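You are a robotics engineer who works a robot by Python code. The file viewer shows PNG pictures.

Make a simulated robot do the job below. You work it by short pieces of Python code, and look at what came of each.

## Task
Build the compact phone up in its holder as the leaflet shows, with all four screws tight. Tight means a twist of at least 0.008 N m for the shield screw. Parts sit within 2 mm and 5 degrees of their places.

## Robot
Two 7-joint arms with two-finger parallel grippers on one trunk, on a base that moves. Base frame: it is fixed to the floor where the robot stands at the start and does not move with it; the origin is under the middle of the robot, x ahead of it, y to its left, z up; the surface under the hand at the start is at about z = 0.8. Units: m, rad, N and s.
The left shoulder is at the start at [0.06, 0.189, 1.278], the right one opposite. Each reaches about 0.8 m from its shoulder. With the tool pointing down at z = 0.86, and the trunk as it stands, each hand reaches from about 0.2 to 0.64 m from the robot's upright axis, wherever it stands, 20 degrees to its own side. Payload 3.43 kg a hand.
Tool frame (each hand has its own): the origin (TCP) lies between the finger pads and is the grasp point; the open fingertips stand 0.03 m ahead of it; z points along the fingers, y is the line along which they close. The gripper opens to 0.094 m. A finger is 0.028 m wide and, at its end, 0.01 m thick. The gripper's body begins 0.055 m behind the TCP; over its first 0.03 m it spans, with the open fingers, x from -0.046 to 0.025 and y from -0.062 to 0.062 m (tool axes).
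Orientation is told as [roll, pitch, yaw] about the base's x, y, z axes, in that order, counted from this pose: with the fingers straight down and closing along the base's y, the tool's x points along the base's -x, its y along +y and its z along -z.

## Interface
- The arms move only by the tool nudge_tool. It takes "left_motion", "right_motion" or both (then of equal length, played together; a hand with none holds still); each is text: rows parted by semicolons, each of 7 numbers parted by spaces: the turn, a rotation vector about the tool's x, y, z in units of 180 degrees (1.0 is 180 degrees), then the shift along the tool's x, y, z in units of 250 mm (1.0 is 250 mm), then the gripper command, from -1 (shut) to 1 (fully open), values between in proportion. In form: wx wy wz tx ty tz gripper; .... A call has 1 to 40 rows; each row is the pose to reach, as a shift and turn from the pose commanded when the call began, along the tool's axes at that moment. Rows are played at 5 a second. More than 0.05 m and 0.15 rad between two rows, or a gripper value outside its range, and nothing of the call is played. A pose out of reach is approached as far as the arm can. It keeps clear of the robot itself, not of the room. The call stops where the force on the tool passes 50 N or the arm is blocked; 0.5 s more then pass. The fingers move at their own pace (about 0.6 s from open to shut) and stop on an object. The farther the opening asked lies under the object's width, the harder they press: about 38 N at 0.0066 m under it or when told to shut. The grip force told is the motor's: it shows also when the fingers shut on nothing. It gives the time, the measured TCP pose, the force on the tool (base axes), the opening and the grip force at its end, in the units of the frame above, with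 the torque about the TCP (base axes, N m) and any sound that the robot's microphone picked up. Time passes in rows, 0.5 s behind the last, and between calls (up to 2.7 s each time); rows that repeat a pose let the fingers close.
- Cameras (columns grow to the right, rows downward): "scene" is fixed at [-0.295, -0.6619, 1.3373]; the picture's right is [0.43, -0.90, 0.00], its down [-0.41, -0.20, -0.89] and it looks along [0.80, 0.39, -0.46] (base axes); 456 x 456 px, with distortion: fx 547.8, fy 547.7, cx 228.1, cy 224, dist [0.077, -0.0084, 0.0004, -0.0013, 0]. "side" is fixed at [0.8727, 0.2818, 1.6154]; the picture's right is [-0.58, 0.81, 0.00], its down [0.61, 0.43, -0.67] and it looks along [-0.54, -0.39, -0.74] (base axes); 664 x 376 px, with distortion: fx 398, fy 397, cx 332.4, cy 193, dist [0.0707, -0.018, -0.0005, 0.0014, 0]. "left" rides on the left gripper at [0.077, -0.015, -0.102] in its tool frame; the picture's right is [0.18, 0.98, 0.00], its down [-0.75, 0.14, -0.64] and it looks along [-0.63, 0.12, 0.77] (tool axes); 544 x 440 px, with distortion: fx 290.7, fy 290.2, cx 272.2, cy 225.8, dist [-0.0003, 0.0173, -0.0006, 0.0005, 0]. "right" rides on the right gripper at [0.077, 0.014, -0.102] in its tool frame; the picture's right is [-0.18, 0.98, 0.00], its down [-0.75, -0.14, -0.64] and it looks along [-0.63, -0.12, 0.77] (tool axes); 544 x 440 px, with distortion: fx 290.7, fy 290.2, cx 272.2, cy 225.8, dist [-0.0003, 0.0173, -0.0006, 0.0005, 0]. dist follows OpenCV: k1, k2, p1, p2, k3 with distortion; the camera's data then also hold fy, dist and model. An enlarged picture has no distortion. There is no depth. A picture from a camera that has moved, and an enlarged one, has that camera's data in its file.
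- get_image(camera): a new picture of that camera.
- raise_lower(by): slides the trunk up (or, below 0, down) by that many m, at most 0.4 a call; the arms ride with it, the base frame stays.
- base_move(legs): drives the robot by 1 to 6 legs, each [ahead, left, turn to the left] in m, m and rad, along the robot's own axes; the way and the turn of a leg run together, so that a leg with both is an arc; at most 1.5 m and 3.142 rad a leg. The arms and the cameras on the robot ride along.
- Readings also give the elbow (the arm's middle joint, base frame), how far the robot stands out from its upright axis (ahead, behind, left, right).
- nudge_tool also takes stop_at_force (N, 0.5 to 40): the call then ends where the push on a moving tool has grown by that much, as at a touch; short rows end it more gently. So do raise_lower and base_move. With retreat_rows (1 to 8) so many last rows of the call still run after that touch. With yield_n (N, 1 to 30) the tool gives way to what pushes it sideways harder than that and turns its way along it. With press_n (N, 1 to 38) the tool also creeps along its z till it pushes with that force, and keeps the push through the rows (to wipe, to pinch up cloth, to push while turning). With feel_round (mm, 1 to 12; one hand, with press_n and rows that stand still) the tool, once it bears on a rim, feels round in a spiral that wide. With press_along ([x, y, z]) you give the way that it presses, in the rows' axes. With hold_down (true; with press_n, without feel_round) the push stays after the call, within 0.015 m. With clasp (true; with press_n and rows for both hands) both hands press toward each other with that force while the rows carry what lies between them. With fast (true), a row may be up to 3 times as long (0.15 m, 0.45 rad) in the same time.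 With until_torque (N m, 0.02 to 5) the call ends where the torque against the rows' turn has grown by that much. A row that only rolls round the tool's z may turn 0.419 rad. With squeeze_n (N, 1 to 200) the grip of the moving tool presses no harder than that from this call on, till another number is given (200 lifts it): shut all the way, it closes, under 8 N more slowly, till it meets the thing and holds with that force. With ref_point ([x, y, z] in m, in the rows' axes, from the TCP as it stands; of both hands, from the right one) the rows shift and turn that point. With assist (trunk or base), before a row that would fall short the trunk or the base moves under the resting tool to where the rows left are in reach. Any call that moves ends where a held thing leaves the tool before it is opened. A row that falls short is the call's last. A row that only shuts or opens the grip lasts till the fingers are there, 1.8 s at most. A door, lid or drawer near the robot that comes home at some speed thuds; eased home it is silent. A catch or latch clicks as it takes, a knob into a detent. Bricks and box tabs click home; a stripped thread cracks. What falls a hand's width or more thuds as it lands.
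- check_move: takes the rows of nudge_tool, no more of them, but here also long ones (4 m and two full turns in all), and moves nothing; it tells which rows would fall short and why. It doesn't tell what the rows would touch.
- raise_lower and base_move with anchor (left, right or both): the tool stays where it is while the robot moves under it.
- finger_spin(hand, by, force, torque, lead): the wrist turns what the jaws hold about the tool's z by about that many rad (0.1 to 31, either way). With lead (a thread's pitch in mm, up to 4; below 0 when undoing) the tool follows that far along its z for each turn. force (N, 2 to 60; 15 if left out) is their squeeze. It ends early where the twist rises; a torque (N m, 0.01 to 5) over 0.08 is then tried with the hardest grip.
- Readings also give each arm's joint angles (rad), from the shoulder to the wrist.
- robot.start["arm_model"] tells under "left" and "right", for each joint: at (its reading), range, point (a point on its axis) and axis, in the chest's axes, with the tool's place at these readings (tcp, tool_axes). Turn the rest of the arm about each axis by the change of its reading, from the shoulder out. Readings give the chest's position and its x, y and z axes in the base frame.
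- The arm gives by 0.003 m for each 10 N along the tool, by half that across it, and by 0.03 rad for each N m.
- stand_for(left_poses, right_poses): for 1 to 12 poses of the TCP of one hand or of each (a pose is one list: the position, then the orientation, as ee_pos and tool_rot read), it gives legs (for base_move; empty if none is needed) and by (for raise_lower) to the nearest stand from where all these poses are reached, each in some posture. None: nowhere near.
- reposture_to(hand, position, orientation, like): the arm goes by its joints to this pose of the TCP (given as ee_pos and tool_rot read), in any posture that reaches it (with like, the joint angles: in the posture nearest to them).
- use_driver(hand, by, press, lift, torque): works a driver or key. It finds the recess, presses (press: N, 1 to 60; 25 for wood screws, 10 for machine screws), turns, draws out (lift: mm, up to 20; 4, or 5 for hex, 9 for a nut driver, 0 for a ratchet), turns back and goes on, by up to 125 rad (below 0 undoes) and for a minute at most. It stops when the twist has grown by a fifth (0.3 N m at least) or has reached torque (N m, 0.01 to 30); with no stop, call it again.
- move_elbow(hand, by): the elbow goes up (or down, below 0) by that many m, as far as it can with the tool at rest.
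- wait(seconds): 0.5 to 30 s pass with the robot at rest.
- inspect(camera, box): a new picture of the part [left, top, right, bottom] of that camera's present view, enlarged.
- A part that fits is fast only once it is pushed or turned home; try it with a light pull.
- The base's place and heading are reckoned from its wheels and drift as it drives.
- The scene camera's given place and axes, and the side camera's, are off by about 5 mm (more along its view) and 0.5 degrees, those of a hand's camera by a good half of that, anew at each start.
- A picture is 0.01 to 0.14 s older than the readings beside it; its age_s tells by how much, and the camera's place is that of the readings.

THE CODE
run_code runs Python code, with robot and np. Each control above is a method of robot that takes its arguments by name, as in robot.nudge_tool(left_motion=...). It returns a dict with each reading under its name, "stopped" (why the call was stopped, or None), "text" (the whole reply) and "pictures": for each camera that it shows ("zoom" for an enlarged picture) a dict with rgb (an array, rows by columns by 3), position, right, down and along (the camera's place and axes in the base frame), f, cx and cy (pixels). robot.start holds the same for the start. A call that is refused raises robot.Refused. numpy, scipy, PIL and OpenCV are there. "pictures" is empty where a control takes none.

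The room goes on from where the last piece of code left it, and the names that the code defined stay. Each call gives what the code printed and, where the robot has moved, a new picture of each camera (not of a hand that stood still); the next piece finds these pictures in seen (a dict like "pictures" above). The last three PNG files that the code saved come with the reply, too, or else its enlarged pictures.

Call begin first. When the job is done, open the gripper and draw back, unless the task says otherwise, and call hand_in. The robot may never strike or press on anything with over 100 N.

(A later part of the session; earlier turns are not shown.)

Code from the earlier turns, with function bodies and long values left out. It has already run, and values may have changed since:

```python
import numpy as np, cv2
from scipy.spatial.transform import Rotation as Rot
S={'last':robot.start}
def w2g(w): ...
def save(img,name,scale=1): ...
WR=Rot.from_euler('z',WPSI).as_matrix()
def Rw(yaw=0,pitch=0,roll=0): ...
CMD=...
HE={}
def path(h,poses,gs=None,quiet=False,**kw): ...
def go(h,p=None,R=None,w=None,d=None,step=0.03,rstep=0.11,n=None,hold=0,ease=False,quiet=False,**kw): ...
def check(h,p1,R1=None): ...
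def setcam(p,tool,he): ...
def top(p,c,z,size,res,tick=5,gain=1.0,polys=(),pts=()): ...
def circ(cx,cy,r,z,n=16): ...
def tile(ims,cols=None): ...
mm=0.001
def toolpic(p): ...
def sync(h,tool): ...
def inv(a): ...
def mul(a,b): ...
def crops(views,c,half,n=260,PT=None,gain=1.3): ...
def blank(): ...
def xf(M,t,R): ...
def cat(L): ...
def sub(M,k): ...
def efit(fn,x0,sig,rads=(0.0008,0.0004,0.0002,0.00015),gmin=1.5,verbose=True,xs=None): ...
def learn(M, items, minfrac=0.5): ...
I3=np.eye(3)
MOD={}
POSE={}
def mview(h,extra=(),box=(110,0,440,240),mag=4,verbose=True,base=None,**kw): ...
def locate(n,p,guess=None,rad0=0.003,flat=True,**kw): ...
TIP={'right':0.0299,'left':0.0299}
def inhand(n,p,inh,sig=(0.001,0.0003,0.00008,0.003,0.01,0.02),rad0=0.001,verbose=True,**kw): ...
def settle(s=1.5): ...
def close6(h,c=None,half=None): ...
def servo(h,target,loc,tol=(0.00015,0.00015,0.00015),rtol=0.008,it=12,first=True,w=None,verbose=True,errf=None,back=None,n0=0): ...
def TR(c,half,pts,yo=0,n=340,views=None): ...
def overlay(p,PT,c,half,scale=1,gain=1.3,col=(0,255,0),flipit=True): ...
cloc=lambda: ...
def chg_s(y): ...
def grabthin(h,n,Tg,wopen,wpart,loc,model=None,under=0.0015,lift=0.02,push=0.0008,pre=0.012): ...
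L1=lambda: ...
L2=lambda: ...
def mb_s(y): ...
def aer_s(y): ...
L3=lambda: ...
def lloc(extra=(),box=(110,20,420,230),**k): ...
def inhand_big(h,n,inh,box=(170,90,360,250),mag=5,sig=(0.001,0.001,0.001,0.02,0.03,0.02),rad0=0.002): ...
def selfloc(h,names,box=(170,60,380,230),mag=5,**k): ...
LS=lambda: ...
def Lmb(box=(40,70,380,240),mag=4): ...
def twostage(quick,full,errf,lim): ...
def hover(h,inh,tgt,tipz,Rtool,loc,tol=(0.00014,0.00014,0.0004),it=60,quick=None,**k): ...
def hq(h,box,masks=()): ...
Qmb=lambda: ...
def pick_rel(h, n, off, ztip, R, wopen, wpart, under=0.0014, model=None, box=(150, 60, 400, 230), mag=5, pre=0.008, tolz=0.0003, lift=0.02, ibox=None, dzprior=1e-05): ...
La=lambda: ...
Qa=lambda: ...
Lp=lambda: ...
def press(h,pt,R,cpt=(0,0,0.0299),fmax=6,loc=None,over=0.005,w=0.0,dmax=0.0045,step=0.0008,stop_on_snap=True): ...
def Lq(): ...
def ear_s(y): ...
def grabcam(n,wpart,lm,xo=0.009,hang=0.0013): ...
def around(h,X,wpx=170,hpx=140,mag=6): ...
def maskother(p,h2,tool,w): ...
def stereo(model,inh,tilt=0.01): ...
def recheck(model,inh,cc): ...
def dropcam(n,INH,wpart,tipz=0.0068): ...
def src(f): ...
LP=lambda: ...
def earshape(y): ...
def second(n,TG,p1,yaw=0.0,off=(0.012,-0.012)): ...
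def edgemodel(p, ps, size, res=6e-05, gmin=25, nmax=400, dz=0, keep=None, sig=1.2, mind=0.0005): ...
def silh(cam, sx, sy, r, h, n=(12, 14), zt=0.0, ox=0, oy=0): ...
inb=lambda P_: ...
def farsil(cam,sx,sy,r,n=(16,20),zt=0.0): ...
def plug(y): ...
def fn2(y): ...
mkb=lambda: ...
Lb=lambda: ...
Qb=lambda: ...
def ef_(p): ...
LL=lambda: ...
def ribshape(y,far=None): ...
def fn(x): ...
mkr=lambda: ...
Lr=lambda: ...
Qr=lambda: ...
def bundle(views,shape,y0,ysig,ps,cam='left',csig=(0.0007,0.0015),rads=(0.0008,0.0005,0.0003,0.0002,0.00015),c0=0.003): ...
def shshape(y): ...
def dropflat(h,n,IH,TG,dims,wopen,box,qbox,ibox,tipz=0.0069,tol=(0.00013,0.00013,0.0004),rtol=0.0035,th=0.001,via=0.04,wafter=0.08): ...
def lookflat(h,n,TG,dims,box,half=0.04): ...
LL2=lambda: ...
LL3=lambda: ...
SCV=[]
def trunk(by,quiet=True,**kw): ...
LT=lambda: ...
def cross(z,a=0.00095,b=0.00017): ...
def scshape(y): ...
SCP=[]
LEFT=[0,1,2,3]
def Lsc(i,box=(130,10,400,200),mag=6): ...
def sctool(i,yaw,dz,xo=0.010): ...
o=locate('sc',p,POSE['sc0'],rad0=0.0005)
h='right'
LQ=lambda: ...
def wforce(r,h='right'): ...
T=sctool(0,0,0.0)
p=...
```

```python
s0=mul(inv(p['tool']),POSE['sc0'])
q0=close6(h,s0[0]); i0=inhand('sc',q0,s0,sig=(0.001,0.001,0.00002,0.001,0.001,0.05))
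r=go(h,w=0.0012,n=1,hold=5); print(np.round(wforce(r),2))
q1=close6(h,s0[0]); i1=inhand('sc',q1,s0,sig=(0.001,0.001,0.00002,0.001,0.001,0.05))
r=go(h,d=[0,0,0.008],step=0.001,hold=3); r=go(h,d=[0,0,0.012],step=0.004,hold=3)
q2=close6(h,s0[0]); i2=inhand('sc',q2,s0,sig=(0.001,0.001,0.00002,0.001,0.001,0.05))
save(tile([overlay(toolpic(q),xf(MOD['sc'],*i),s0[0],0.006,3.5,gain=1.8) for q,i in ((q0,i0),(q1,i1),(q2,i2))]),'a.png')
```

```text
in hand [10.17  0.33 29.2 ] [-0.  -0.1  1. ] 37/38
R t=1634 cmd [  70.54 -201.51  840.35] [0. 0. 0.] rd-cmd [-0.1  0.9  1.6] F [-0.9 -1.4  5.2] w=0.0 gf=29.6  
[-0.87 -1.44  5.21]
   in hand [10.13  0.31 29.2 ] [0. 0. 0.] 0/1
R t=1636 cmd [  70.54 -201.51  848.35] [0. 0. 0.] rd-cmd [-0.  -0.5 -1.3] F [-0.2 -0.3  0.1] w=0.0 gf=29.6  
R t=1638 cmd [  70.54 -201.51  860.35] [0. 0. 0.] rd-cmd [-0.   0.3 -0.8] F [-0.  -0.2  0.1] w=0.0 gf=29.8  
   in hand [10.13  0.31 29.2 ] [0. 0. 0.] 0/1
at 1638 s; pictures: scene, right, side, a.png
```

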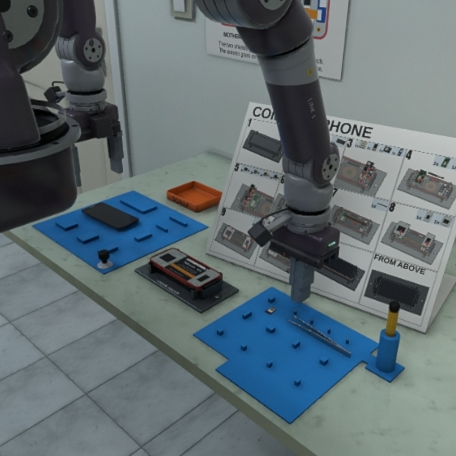

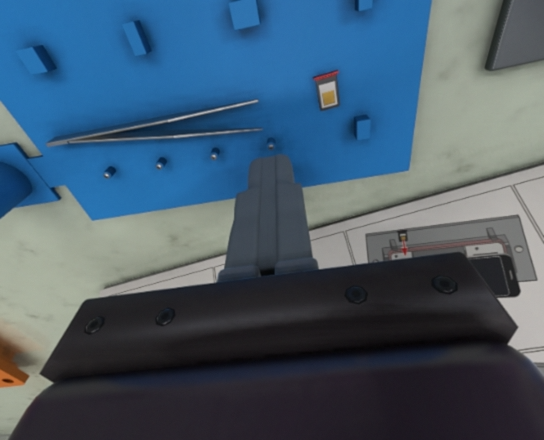

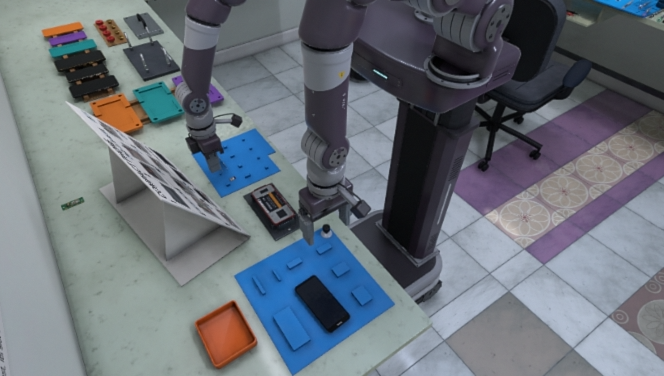

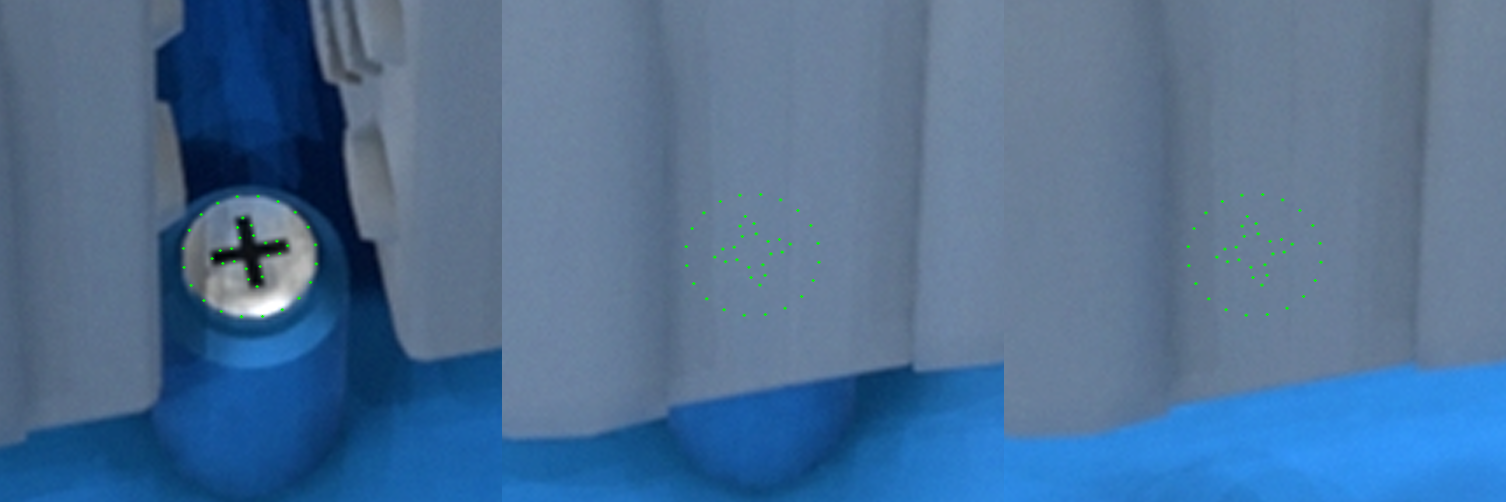

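```python
p=Lsc(0,box=(200,20,380,175),mag=6); print(p['q_fit']); sync('right',p['tool'])
o=locate('sc',p,POSE['sc0'],rad0=0.001)
save(tile([overlay(p,None,POSE['sc%d'%k][0],0.006,4,gain=1.6) for k in (0,1)]),'a.png')
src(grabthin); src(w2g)
```

```text
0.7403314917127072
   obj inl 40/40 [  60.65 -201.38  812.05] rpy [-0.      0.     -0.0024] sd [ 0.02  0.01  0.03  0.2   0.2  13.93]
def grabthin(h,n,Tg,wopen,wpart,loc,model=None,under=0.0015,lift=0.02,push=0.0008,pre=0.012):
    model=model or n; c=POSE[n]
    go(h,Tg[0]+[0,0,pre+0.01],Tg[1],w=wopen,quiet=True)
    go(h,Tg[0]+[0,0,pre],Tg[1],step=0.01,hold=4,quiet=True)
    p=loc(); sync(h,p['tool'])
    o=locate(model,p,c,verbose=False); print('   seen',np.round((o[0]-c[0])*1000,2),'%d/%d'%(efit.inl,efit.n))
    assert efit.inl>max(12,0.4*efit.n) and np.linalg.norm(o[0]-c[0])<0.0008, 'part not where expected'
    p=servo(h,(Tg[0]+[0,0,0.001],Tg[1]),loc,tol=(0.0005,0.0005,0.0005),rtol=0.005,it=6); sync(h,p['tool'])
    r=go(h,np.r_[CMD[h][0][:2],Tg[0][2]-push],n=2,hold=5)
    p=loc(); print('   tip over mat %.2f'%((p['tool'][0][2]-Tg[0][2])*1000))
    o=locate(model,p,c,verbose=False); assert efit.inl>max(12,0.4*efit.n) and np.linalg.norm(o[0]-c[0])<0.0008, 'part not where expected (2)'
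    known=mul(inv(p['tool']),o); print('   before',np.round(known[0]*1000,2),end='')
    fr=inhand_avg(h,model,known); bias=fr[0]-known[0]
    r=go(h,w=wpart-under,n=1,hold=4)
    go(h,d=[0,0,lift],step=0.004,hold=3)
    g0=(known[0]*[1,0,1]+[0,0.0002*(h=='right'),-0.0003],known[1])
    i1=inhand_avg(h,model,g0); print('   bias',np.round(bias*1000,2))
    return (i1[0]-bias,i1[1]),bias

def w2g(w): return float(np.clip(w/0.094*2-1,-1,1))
at 1638 s; pictures: a.png
```

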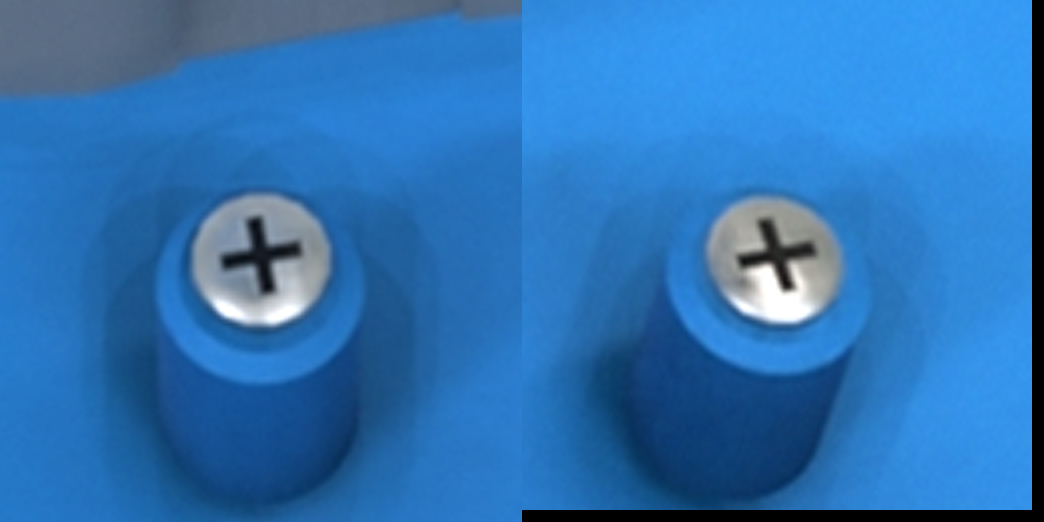

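```python
for w in [0.0024,0.002,0.0017]:
    go(h,w=0.0056,n=1,hold=3,quiet=True); r=go(h,w=w,n=1,hold=5,quiet=True); print(w,r[h+'_gripper_width'],r[h+'_gripper_force'])
go(h,w=0.005,n=1,hold=3,quiet=True); go(h,w=0.0,n=1,hold=4,quiet=True)
T=sctool(0,0,0.0013,xo=0.010)
go(h,T[0]+[0,0,0.002],T[1],step=0.005,hold=3,quiet=True)
for k in range(2):
    Tb=(T[0]+[0,0,-0.0006],T[1])
    r=path(h,[(Tb[0]+[0,0,0.002],Tb[1])]*3+[(Tb[0]+[0,0,0.001],Tb[1])]*2+[Tb]*6,quiet=True)
    p=LQ(); s=mul(inv(p['tool']),POSE['sc0'])[0]*1000; print('screw in tool',np.round(s,2),np.round(wforce(r),2),'%.2f'%p['q_fit'],efit.n)
go(h,d=[0,0,0.004],quiet=True); blank()
```

```text
0.0024 0.0017 0.1
0.002 0.0017 0.1
0.0017 0.0 26.8
screw in tool [10.07 -0.31 30.48] [ 0.05 -0.17  0.48] 0.84 111
screw in tool [ 9.78 -0.3  29.93] [-0.11 -0.43  0.84] 0.85 112
at 1655 s; pictures: scene, right, side, z.png
```

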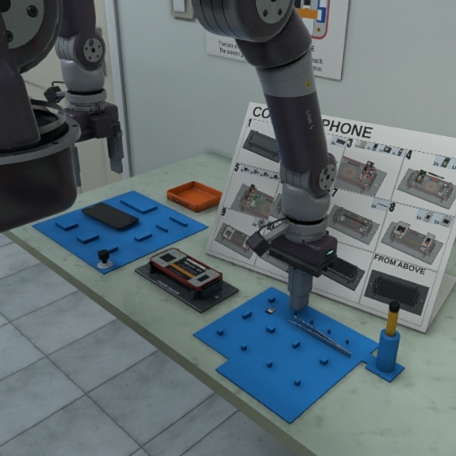

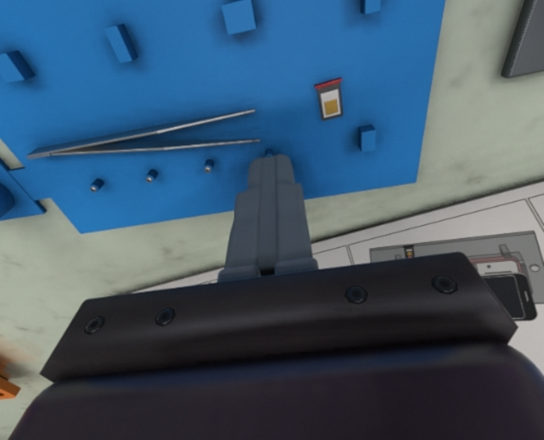

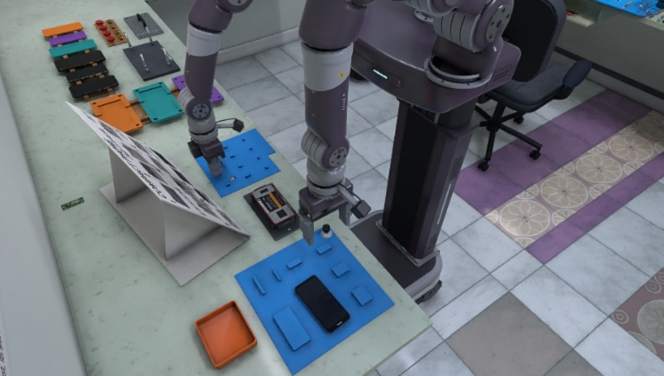

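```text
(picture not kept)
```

```python
for k in range(2):
    Tb=(T[0]+[0,0,-0.0014],T[1])
    r=path(h,[(Tb[0]+[0,0,0.003],Tb[1])]*3+[(Tb[0]+[0,0,0.0015],Tb[1])]*2+[Tb]*6,quiet=True)
    p=LQ(); s=mul(inv(p['tool']),POSE['sc0'])[0]*1000; print('screw in tool',np.round(s,2),np.round(wforce(r),2),'%.2f'%p['q_fit'],efit.n)
go(h,d=[0,0,0.005],quiet=True); blank()
```

```text
screw in tool [10.31 -0.72 29.91] [ 0.06 -0.67  2.95] 0.83 109
screw in tool [10.53 -0.81 29.9 ] [-0.23 -0.27  2.22] 0.84 106
at 1660 s; pictures: scene, side, z.png
```

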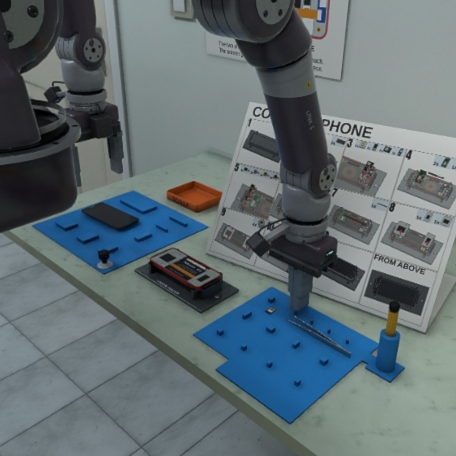

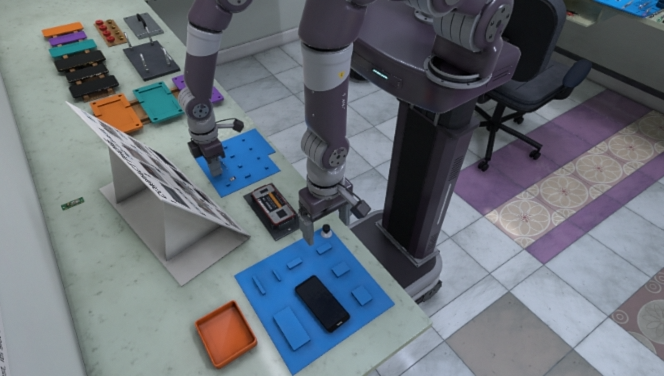

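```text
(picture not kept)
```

```python
def pinch(i,yaw=0.0,xo=0.010,tries=14,loc=None):
    h='right'; loc=loc or (lambda:Lsc(i,box=(200,30,380,185),mag=6)); c=POSE['sc%d'%i]
    T=sctool(i,yaw,0.0006,xo); T=(T[0]-T[1]@[0,0.0001,0],T[1])
    go(h,T[0]+[0,0,0.004],T[1],w=0.0053,hold=4,quiet=True,step=0.01); p=loc(); assert p['q_fit']>0.55; sync(h,p['tool'])
    for k in range(tries):
        r=path(h,[(T[0]+[0,0,0.0015],T[1])]*2+[(T[0]+[0,0,0.0006],T[1])]+[T]*6,quiet=True)
        p=loc(); s=mul(inv(p['tool']),c)[0]*1000; F=wforce(r); print('   at',np.round(s,2),np.round(F,1))
        if 29.02<s[2]<29.3 and abs(s[1]-0.15)<0.45 and F[2]<1.5: break
        e=p['tool'][0]-T[0]; e[2]+=0 if F[2]<0.7 else -F[2]*0.0003
        CMD[h]=(CMD[h][0]+e/(k+2.5),CMD[h][1])
    else: return None
    r=go(h,w=0.002,n=1,hold=5); p=loc(); s=mul(inv(p['tool']),c); print('   closed at',np.round(s[0]*1000,2),np.round(wforce(r),1))
    return p,s,r
res=pinch(0)
if res: p,s0,r=res; save(overlay(p,None,POSE['sc0'][0],0.006,4,gain=1.8),'a.png')
else: blank()
```

```text
at [10.13  0.22 28.83] [-0.1 -0.2  0.1]
   at [ 9.71 -0.16 29.78] [ 0.1 -0.  -0.1]
   at [ 9.91 -0.2  29.36] [ 0. -0.  0.]
   at [10.36 -0.46 28.79] [-0.3 -0.4 -0. ]
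   at [10.2   0.2  29.02] [-0.1 -0.  -0.1]
   at [10.02 -0.46 29.16] [-0.2 -0.1 -0.2]
   at [10.21 -0.44 28.76] [ 0.  -0.3 -0.3]
   at [10.58  0.29 29.08] [-0.1 -0.1 -0.1]
R t=1679 cmd [  70.54 -201.44  841.25] [0. 0. 0.] rd-cmd [0.5 1.8 1.4] F [-0.1  2.3  2.8] w=1.5 gf=1.9  
   closed at [10.96 -1.35 31.11] [-0.1  2.3  2.8]
at 1679 s; pictures: scene, side, a.png
```

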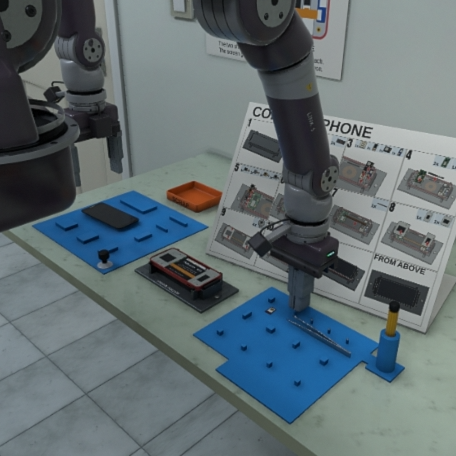

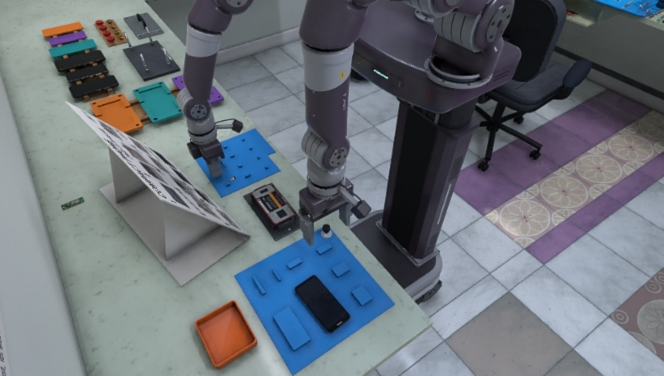

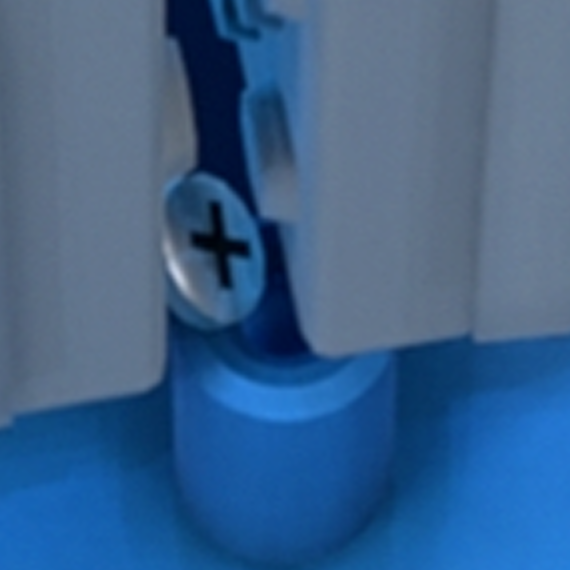

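```python
ims=[]
X=POSE['sc0'][0]
for k in range(4):
    q=close6(h,s0[0]); q=setcam(q,p['tool'],HE[h]); ims.append(overlay(q,None,X+[0,0.0005,0],0.006,5,gain=2.0).astype(np.float32))
n=min(i.shape[0] for i in ims); a=np.mean([i[:n,:n] for i in ims],0).astype(np.uint8)
sc=robot.inspect(camera='scene',box=[262,280,338,356])['pictures']['zoom']['rgb']
sd=robot.inspect(camera='side',box=[160,140,270,205])['pictures']['zoom']['rgb']
save(tile([a,cv2.resize(sc,None,fx=1.5,fy=1.5,interpolation=cv2.INTER_CUBIC)]),'a.png')
r=settle(1.0); print(S['last']['text'])
```

```text
time: 1679.7
left_ee_pos: [0.468, -0.0229, 0.969]
left_tool_rot: [0.001, 0.0, -1.911]
left_force: [0.9, -0.5, 0.0]
left_mean force: [0.05, -0.13, 0.17]
left_wrist_torque: [0.02, 0.0, 0.01]
left_gripper_width: 0.0797
left_gripper_force: 0.0
left_joint angles: [0.068, 0.955, 0.07, 2.082, -0.012, 0.031, -1.635]
left_elbow: [0.42, -0.011, 1.4459]
right_ee_pos: [0.4156, -0.4491, 0.8427]
right_tool_rot: [0.008, 0.001, -0.337]
right_force: [1.2, 1.9, 5.8]
right_mean force: [1.22, 3.25, 5.53]
right_wrist_torque: [0.11, 0.01, -0.03]
right_gripper_width: 0.0014
right_gripper_force: 1.6
right_joint angles: [0.056, 1.119, 0.782, 0.843, 0.024, 0.398, -0.072]
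right_elbow: [0.2863, -0.4006, 1.2839]
trunk travel left (down, up): [-0.873, 0.117]
robot x, y, heading: [0.0306, -0.0965, -0.331]
stands out: [0.526, 0.245, 0.316, 0.261]
chest position: [0.0338, -0.0956, 1.2996]
chest axes: [[0.9451, -0.3267, -0.0017], [0.3267, 0.9451, -0.0006], [0.0019, 0.0, 1.0]]
at 1680 s; pictures: scene, side, a.png
```

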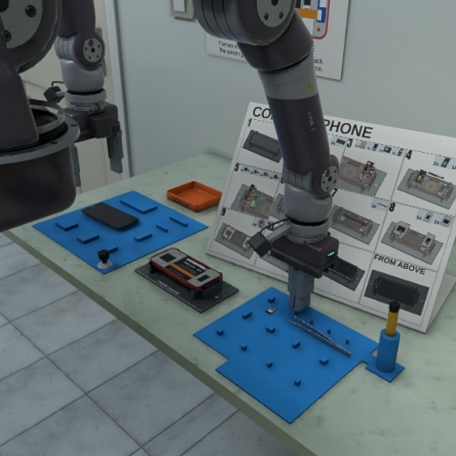

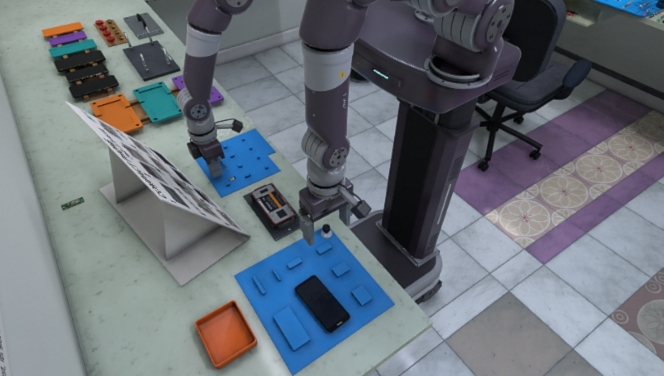

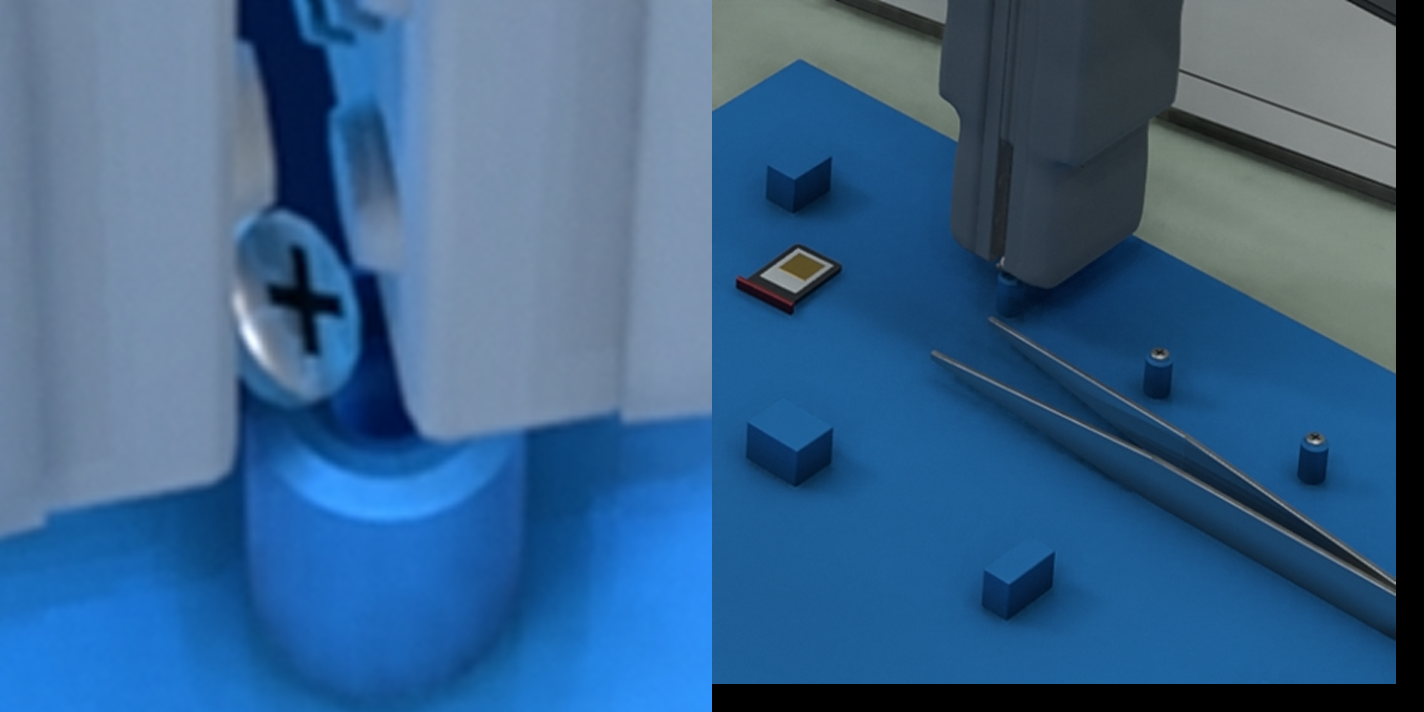

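```python
def shot(k=2,c=None,half=0.007,sc=4,gain=2.0):
    ims=[]; c=np.array([0.0105,0,0.031]) if c is None else c
    for i in range(k):
        q=close6('right',c); ims.append(overlay(toolpic(q),None,c,half,sc,gain=gain).astype(np.float32))
    n=min(i.shape[0] for i in ims); return np.mean([i[:n,:n] for i in ims],0).astype(np.uint8)
a=shot()
r=go(h,d=[0.0003,0.0014,0.0018],n=8,hold=3); b=shot()
r=go(h,d=[0,0,0.002],n=8,hold=3); c=shot()
save(tile([a,b,c]),'a.png')
```

```text
R t=1682 cmd [  70.84 -200.04  843.05] [0. 0. 0.] rd-cmd [-0.4  0.7 -0.2] F [0.3 0.9 2.4] w=1.2 gf=0.6  
R t=1684 cmd [  70.84 -200.04  845.05] [0. 0. 0.] rd-cmd [-0.6 -0.9 -0.9] F [-0.1  0.1 -0.1] w=1.1 gf=0.1
at 1686 s; pictures: scene, side, a.png
```

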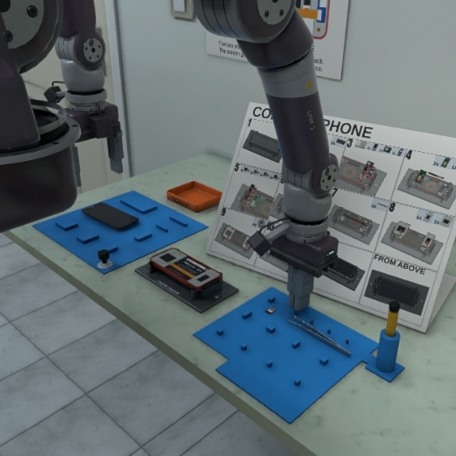

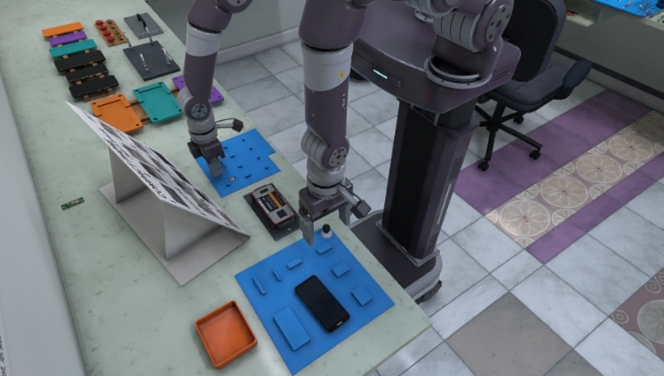

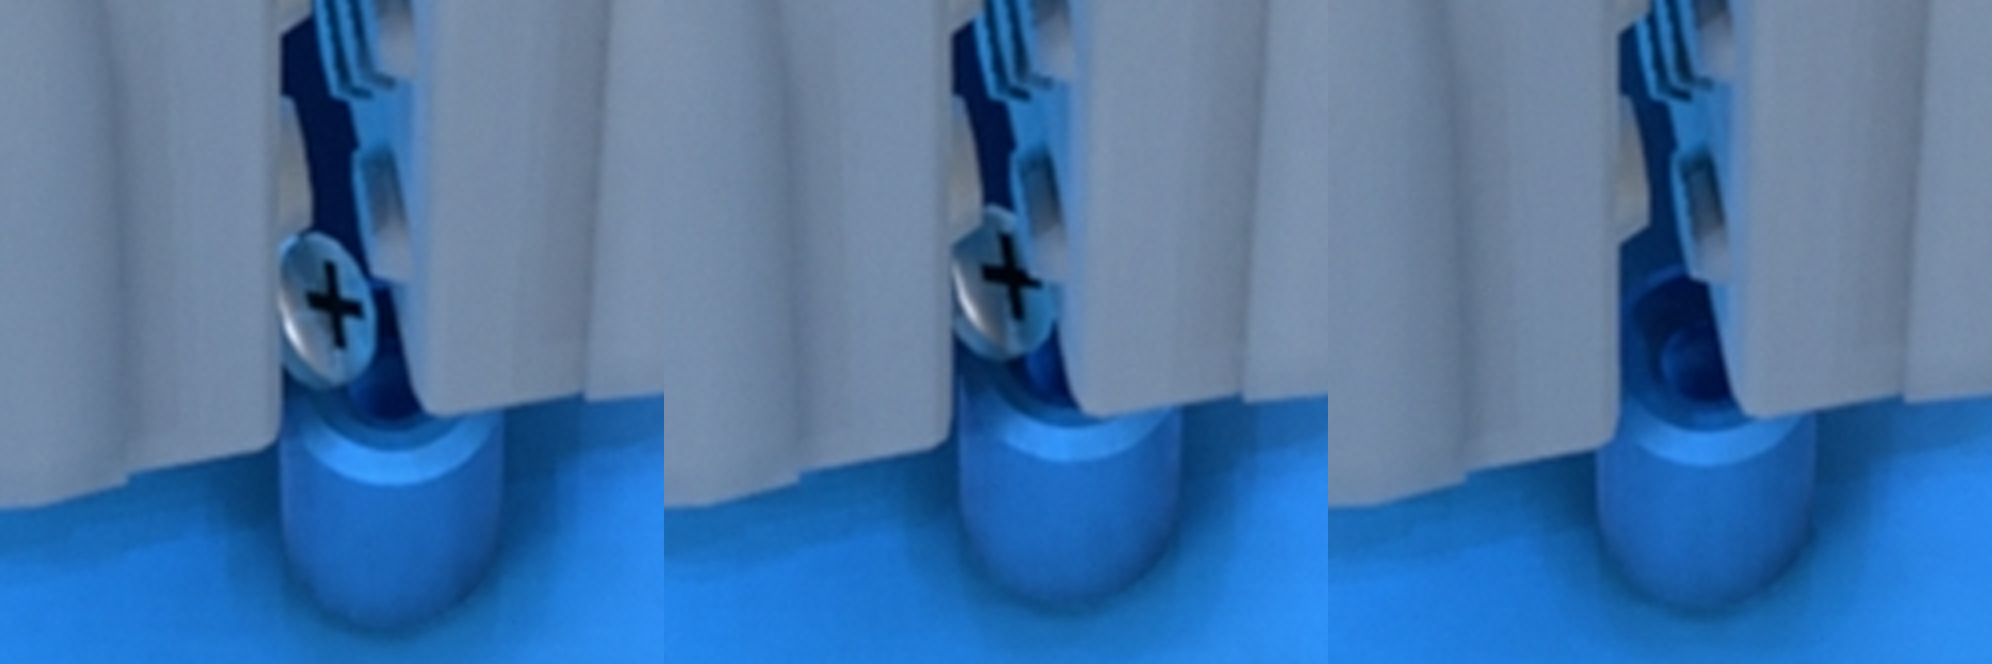

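```python
go(h,d=[0,0,0.01],quiet=True); go(h,[0.062,-0.2,0.865],w=0.07,hold=4,quiet=True)
LEFT=[1,2,3]
p=mview('right',['sc1','sc2','sc3','sl1','sl2','sl3'],box=(150,20,400,220),mag=6,rad0=0.003); sync(h,p['tool']); PF=p
save(top(p,[0.0605,-0.195],0.8045,(0.06,0.07),0.00006,gain=1.5),'a.png')
```

```text
cam inl 179/192 tool [  61.79 -200.52  864.22] [ 0.0055 -0.0002  0.0016] -cmd [-0.21 -0.52 -0.78] [ 5.5 -0.2  1.6]
at 1692 s; pictures: scene, right, side, a.png
```

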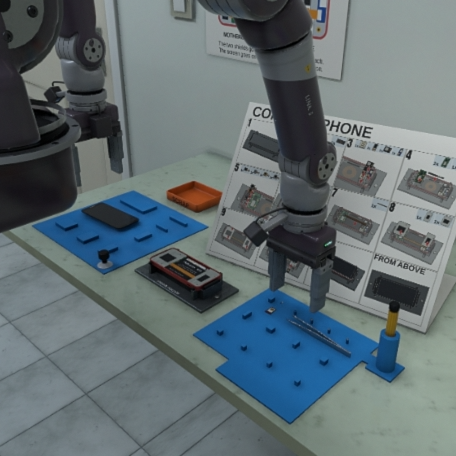

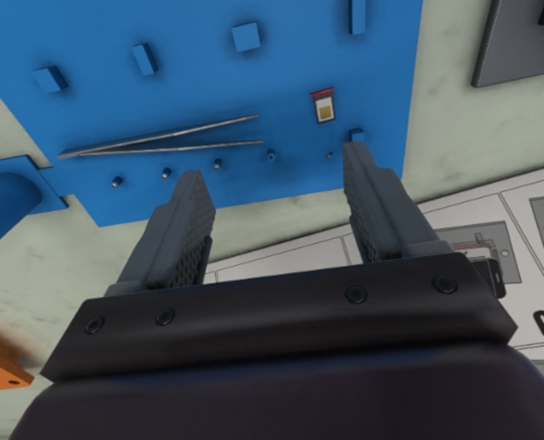

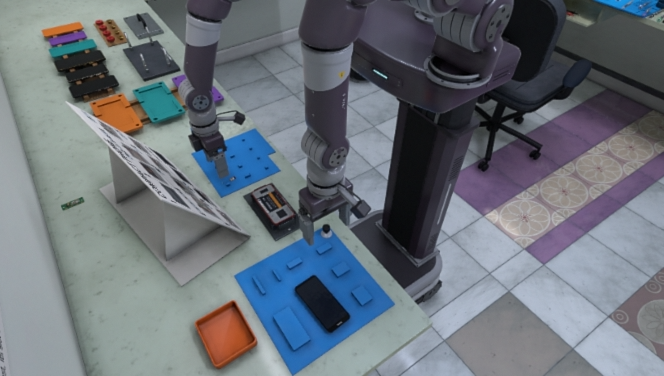

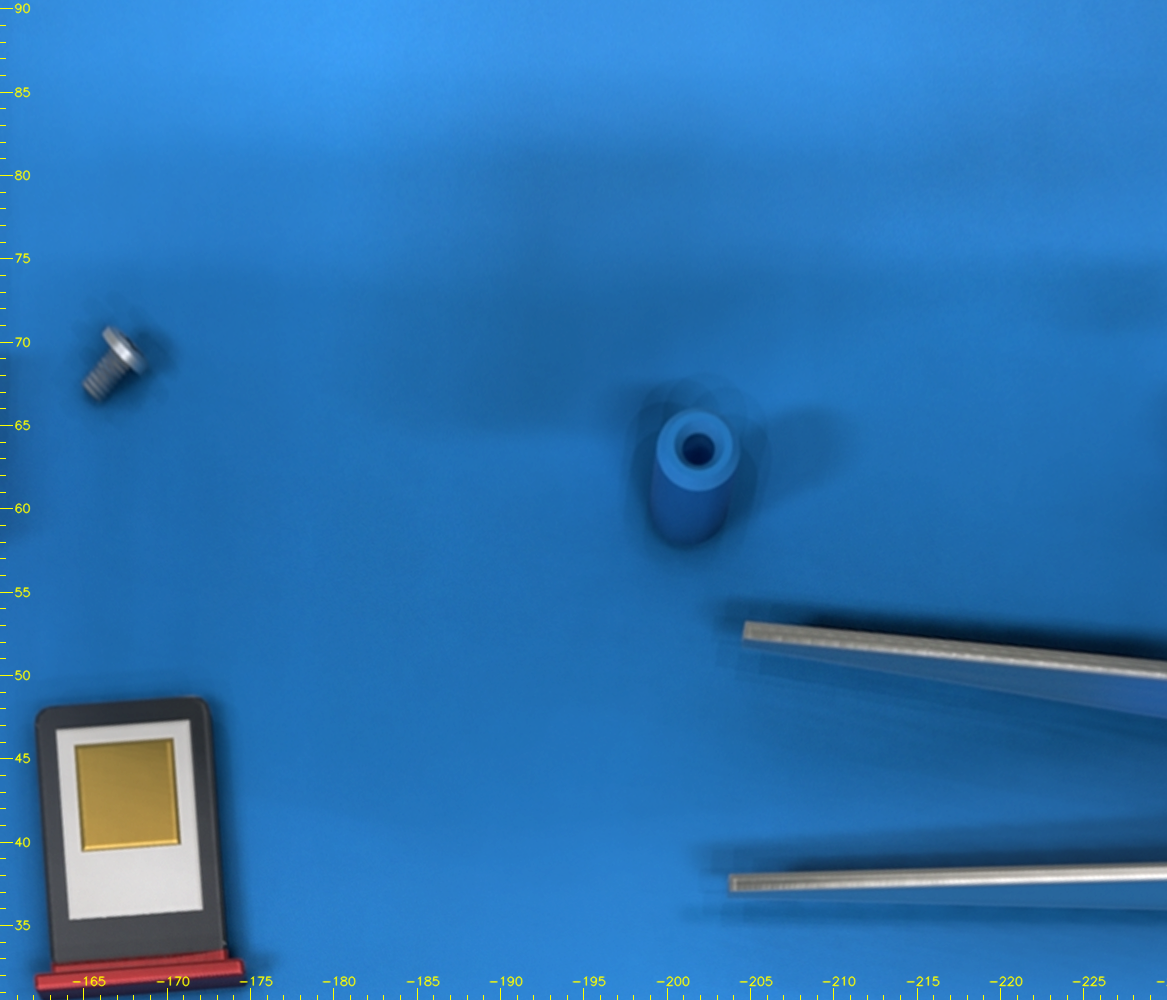

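```python
go(h,[0.03,-0.22,0.97],w=0.094,quiet=True)
DV=[]; LMs=['sc1','sc2','sc3','sl1','sl2','sl3']
for t,yaw in [([0.038,-0.372,0.962],0),([0.05,-0.348,0.962],-np.pi/2),([0.055,-0.385,0.962],np.pi/2)]:
    c=check(h,t,Rw(yaw)); print(c)
    if 'every row' not in c: continue
    go(h,t,Rw(yaw),hold=4,quiet=True)
    p=mview('right',LMs,box=(130,20,430,250),mag=5,rad0=0.004); sync(h,p['tool']); DV.append(p)
save(tile(crops(DV,[0.0555,-0.3658,0.88],0.032,640,gain=1.6)),'a.png')
```

```text
every row is in reach
   cam inl 108/169 tool [  36.98 -372.01  962.45] [0.0009 0.0017 0.0021] -cmd [-1.02 -0.01  0.45] [0.9 1.7 2.1]
every row is in reach
   cam inl 77/92 tool [  51.37 -347.49  962.35] [ 0.001  -0.007  -1.5768] -cmd [1.37 0.51 0.35] [-7. -1. -6.]
right hand would fall short: row 14, 15, 16, 17, 18, 19, 20, 21 (row 14: joint 7 at its end (1 is at the shoulder); short by 0.001 m and 0.157 rad; another posture of the arm reaches the last pose; with assist the robot looks for a place from which the rows are in reach)
at 1699 s; pictures: scene, right, side, a.png
```

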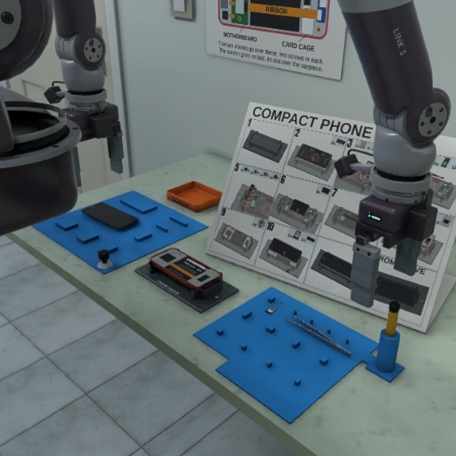

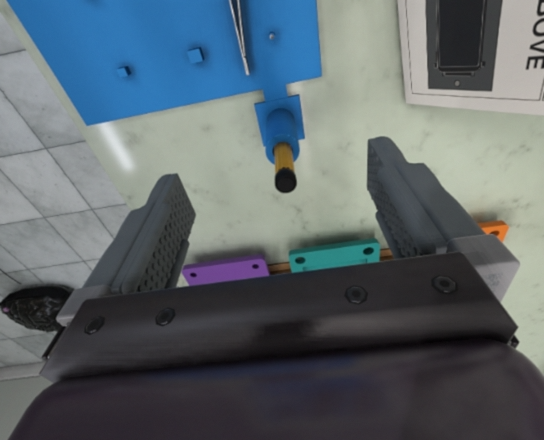

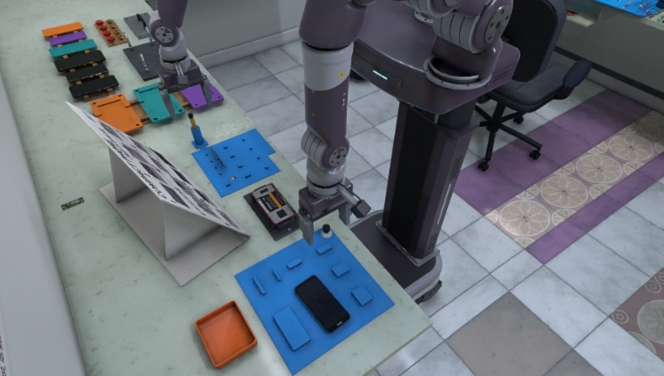

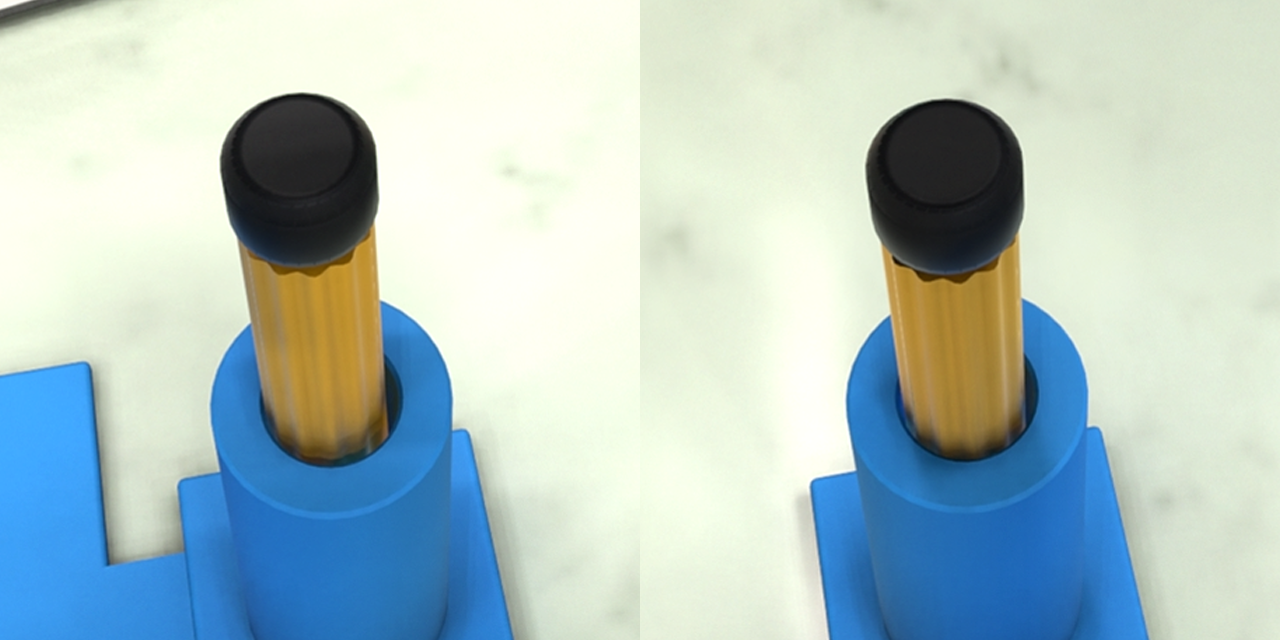

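```python
def cylsil(v,p0,ax,r,s0,s1,n=10):
    ax=ax/np.linalg.norm(ax); d=v['position']-p0; d=d-ax*(d@ax); D=np.linalg.norm(d); u=d/D; w=np.cross(ax,u); ca=r/D; sa=np.sqrt(1-ca*ca)
    P=[];T=[]
    for sg in (1,-1):
        for s in np.linspace(s0,s1,n): P.append(p0+ax*s+r*(ca*u+sg*sa*w)); T.append(ax*sg)
    return np.array(P),np.array(T)
def arc(cx,cy,r,z,cam,half=1.9,n=16):
    a0=np.arctan2(cam[1]-cy,cam[0]-cx); an=a0+np.linspace(-half,half,n); return np.c_[cx+r*np.cos(an),cy+r*np.sin(an),np.full(n,z)],np.c_[-np.sin(an),np.cos(an),0*an]
X1=TR([0.0555,-0.3658,0.88],0.032,{0:(297,146),1:(944,155)},n=640,views=DV); X2=TR([0.0555,-0.3658,0.88],0.032,{0:(331,403),1:(967,395)},n=640,views=DV); print(X1*1000,X2*1000)
def fnS(x): return [(v,cat([arc(x[0],x[1],x[3],x[2],v['position'],2.0),arc(x[0],x[1],x[4],x[2],v['position'],1.6)])) for v in DV]
xs_=efit(fnS,np.r_[X2,0.013,0.0077],[0.001,0.001,0.001,0.001,0.001],rads=(0.0012,0.0008,0.0004,0.0002)); print('stand',np.round(xs_*1000,2))
def fnD(x):
    p0=np.array([x[0],x[1],xs_[2]]); ax=np.array([x[2],x[3],1.]); ax/=np.linalg.norm(ax); c=p0+ax*x[6]
    return [(v,cat([cylsil(v,p0,ax,x[4],0.002,0.034,14),cylsil(v,p0,ax,x[5],x[6]-0.008,x[6]-0.003,4),circ(c[0],c[1],x[7],c[2],14)])) for v in DV]
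L0=X1[2]-xs_[2]
xd=efit(fnD,[xs_[0]+0.3*(X1[0]-xs_[0]),xs_[1]+0.3*(X1[1]-xs_[1]),0.7*(X1[0]-xs_[0])/L0,0.7*(X1[1]-xs_[1])/L0,0.0066,0.0072,L0,0.005],[0.001,0.001,0.03,0.03,0.001,0.001,0.001,0.001],rads=(0.001,0.0006,0.0004,0.0002)); print('driver',np.round(xd*1000,2))
save(tile([crops([v],[0.0555,-0.3658,0.88],0.032,640,PT=cat([M,M2]),gain=1.6)[0] for (v,M),(v2,M2) in zip(fnD(xd),fnS(xs_))]),'a.png')
```

```text
[  55.8794 -365.178   911.8671] [  55.1217 -366.3264  861.5187]
   efit vis 64 found 62 inl 43 med 0.029
stand [  55.23 -366.31  861.59   12.94    7.48]
   efit vis 100 found 100 inl 72 med 0.028
driver [  55.68 -365.66    4.1     9.45    6.5     6.92   50.33    5.  ]
at 1699 s; pictures: a.png
```

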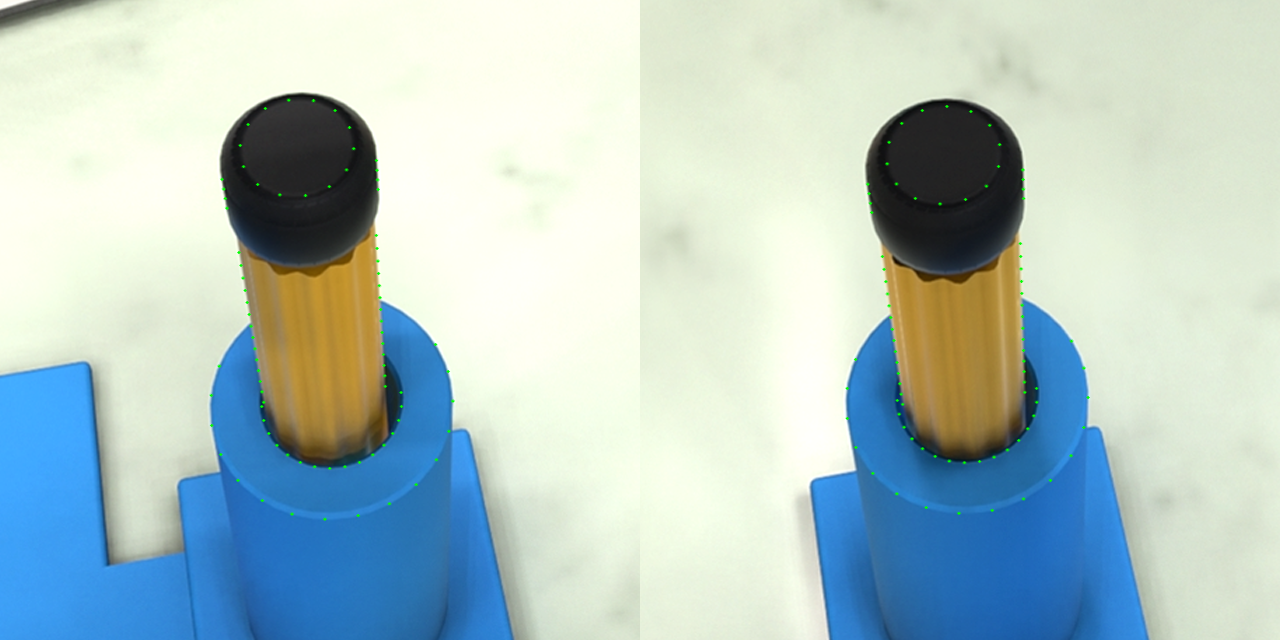

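```python
STAND=xs_[:3].copy(); DRV0=xd.copy()
MOD['stand']=cat([arc(0,0,xs_[3],0,[-1,0.1,0],1.9,30),arc(0,0,xs_[4],0,[-1,0.1,0],1.3,14)]); POSE['stand']=(STAND,I3)
MOD['stand']=learn(MOD['stand'],[(DV[0],POSE['stand'])],0.5); print(len(MOD['stand'][0]))
ax=np.array([xd[2],xd[3],1.]); zt=0.8985
Td=(np.array([xd[0],xd[1],STAND[2]])+ax*(zt-STAND[2])+[0,-0.00017,0],Rot.from_rotvec([-xd[3],xd[2],0]).as_matrix()@Rw(0))
print(np.round(Td[0]*1000,2),np.round(-Td[1][:,2]*1000,1))
go(h,Td[0]+[0,0,0.065],Td[1],w=0.028,hold=4,quiet=True)
LD=lambda:mview('right',LMs+['stand'],box=(215,30,420,200),mag=5,verbose=False,rad0=0.003)
p=LD(); print(p['q_fit'],np.round((p['tool'][0]-CMD[h][0])*1000,2)); assert p['q_fit']>0.5; sync(h,p['tool'])
go(h,Td[0]+[0,0,0.03],Td[1],step=0.012,hold=2,quiet=True); go(h,Td[0]+[0,0,0.008],Td[1],step=0.008,hold=2,quiet=True)
p=servo(h,Td,LD,tol=(0.0002,0.0005,0.001),rtol=0.004,it=25,n0=1)
save(overlay(p,cat([xf(MOD['stand'],*POSE['stand']),cylsil(p,np.array([xd[0],xd[1],STAND[2]]),ax,0.0065,0.002,0.034,14)]),STAND+[0,0,0.012],0.03,1.2,gain=1.6),'a.png')
```

```text
40
[  55.83 -365.48  898.5 ] [  4.1   9.4 999.9]
0.7023809523809523 [-0.97 -0.41 -0.06]
   servo True n=5 [[0.53, 0.08, 0.13], ['again', -0.11, 0.25, 0.14]] turn [ 0.2 -0.9  3.2] fit 0.69 57s
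at 1714 s; pictures: scene, right, side, a.png
```

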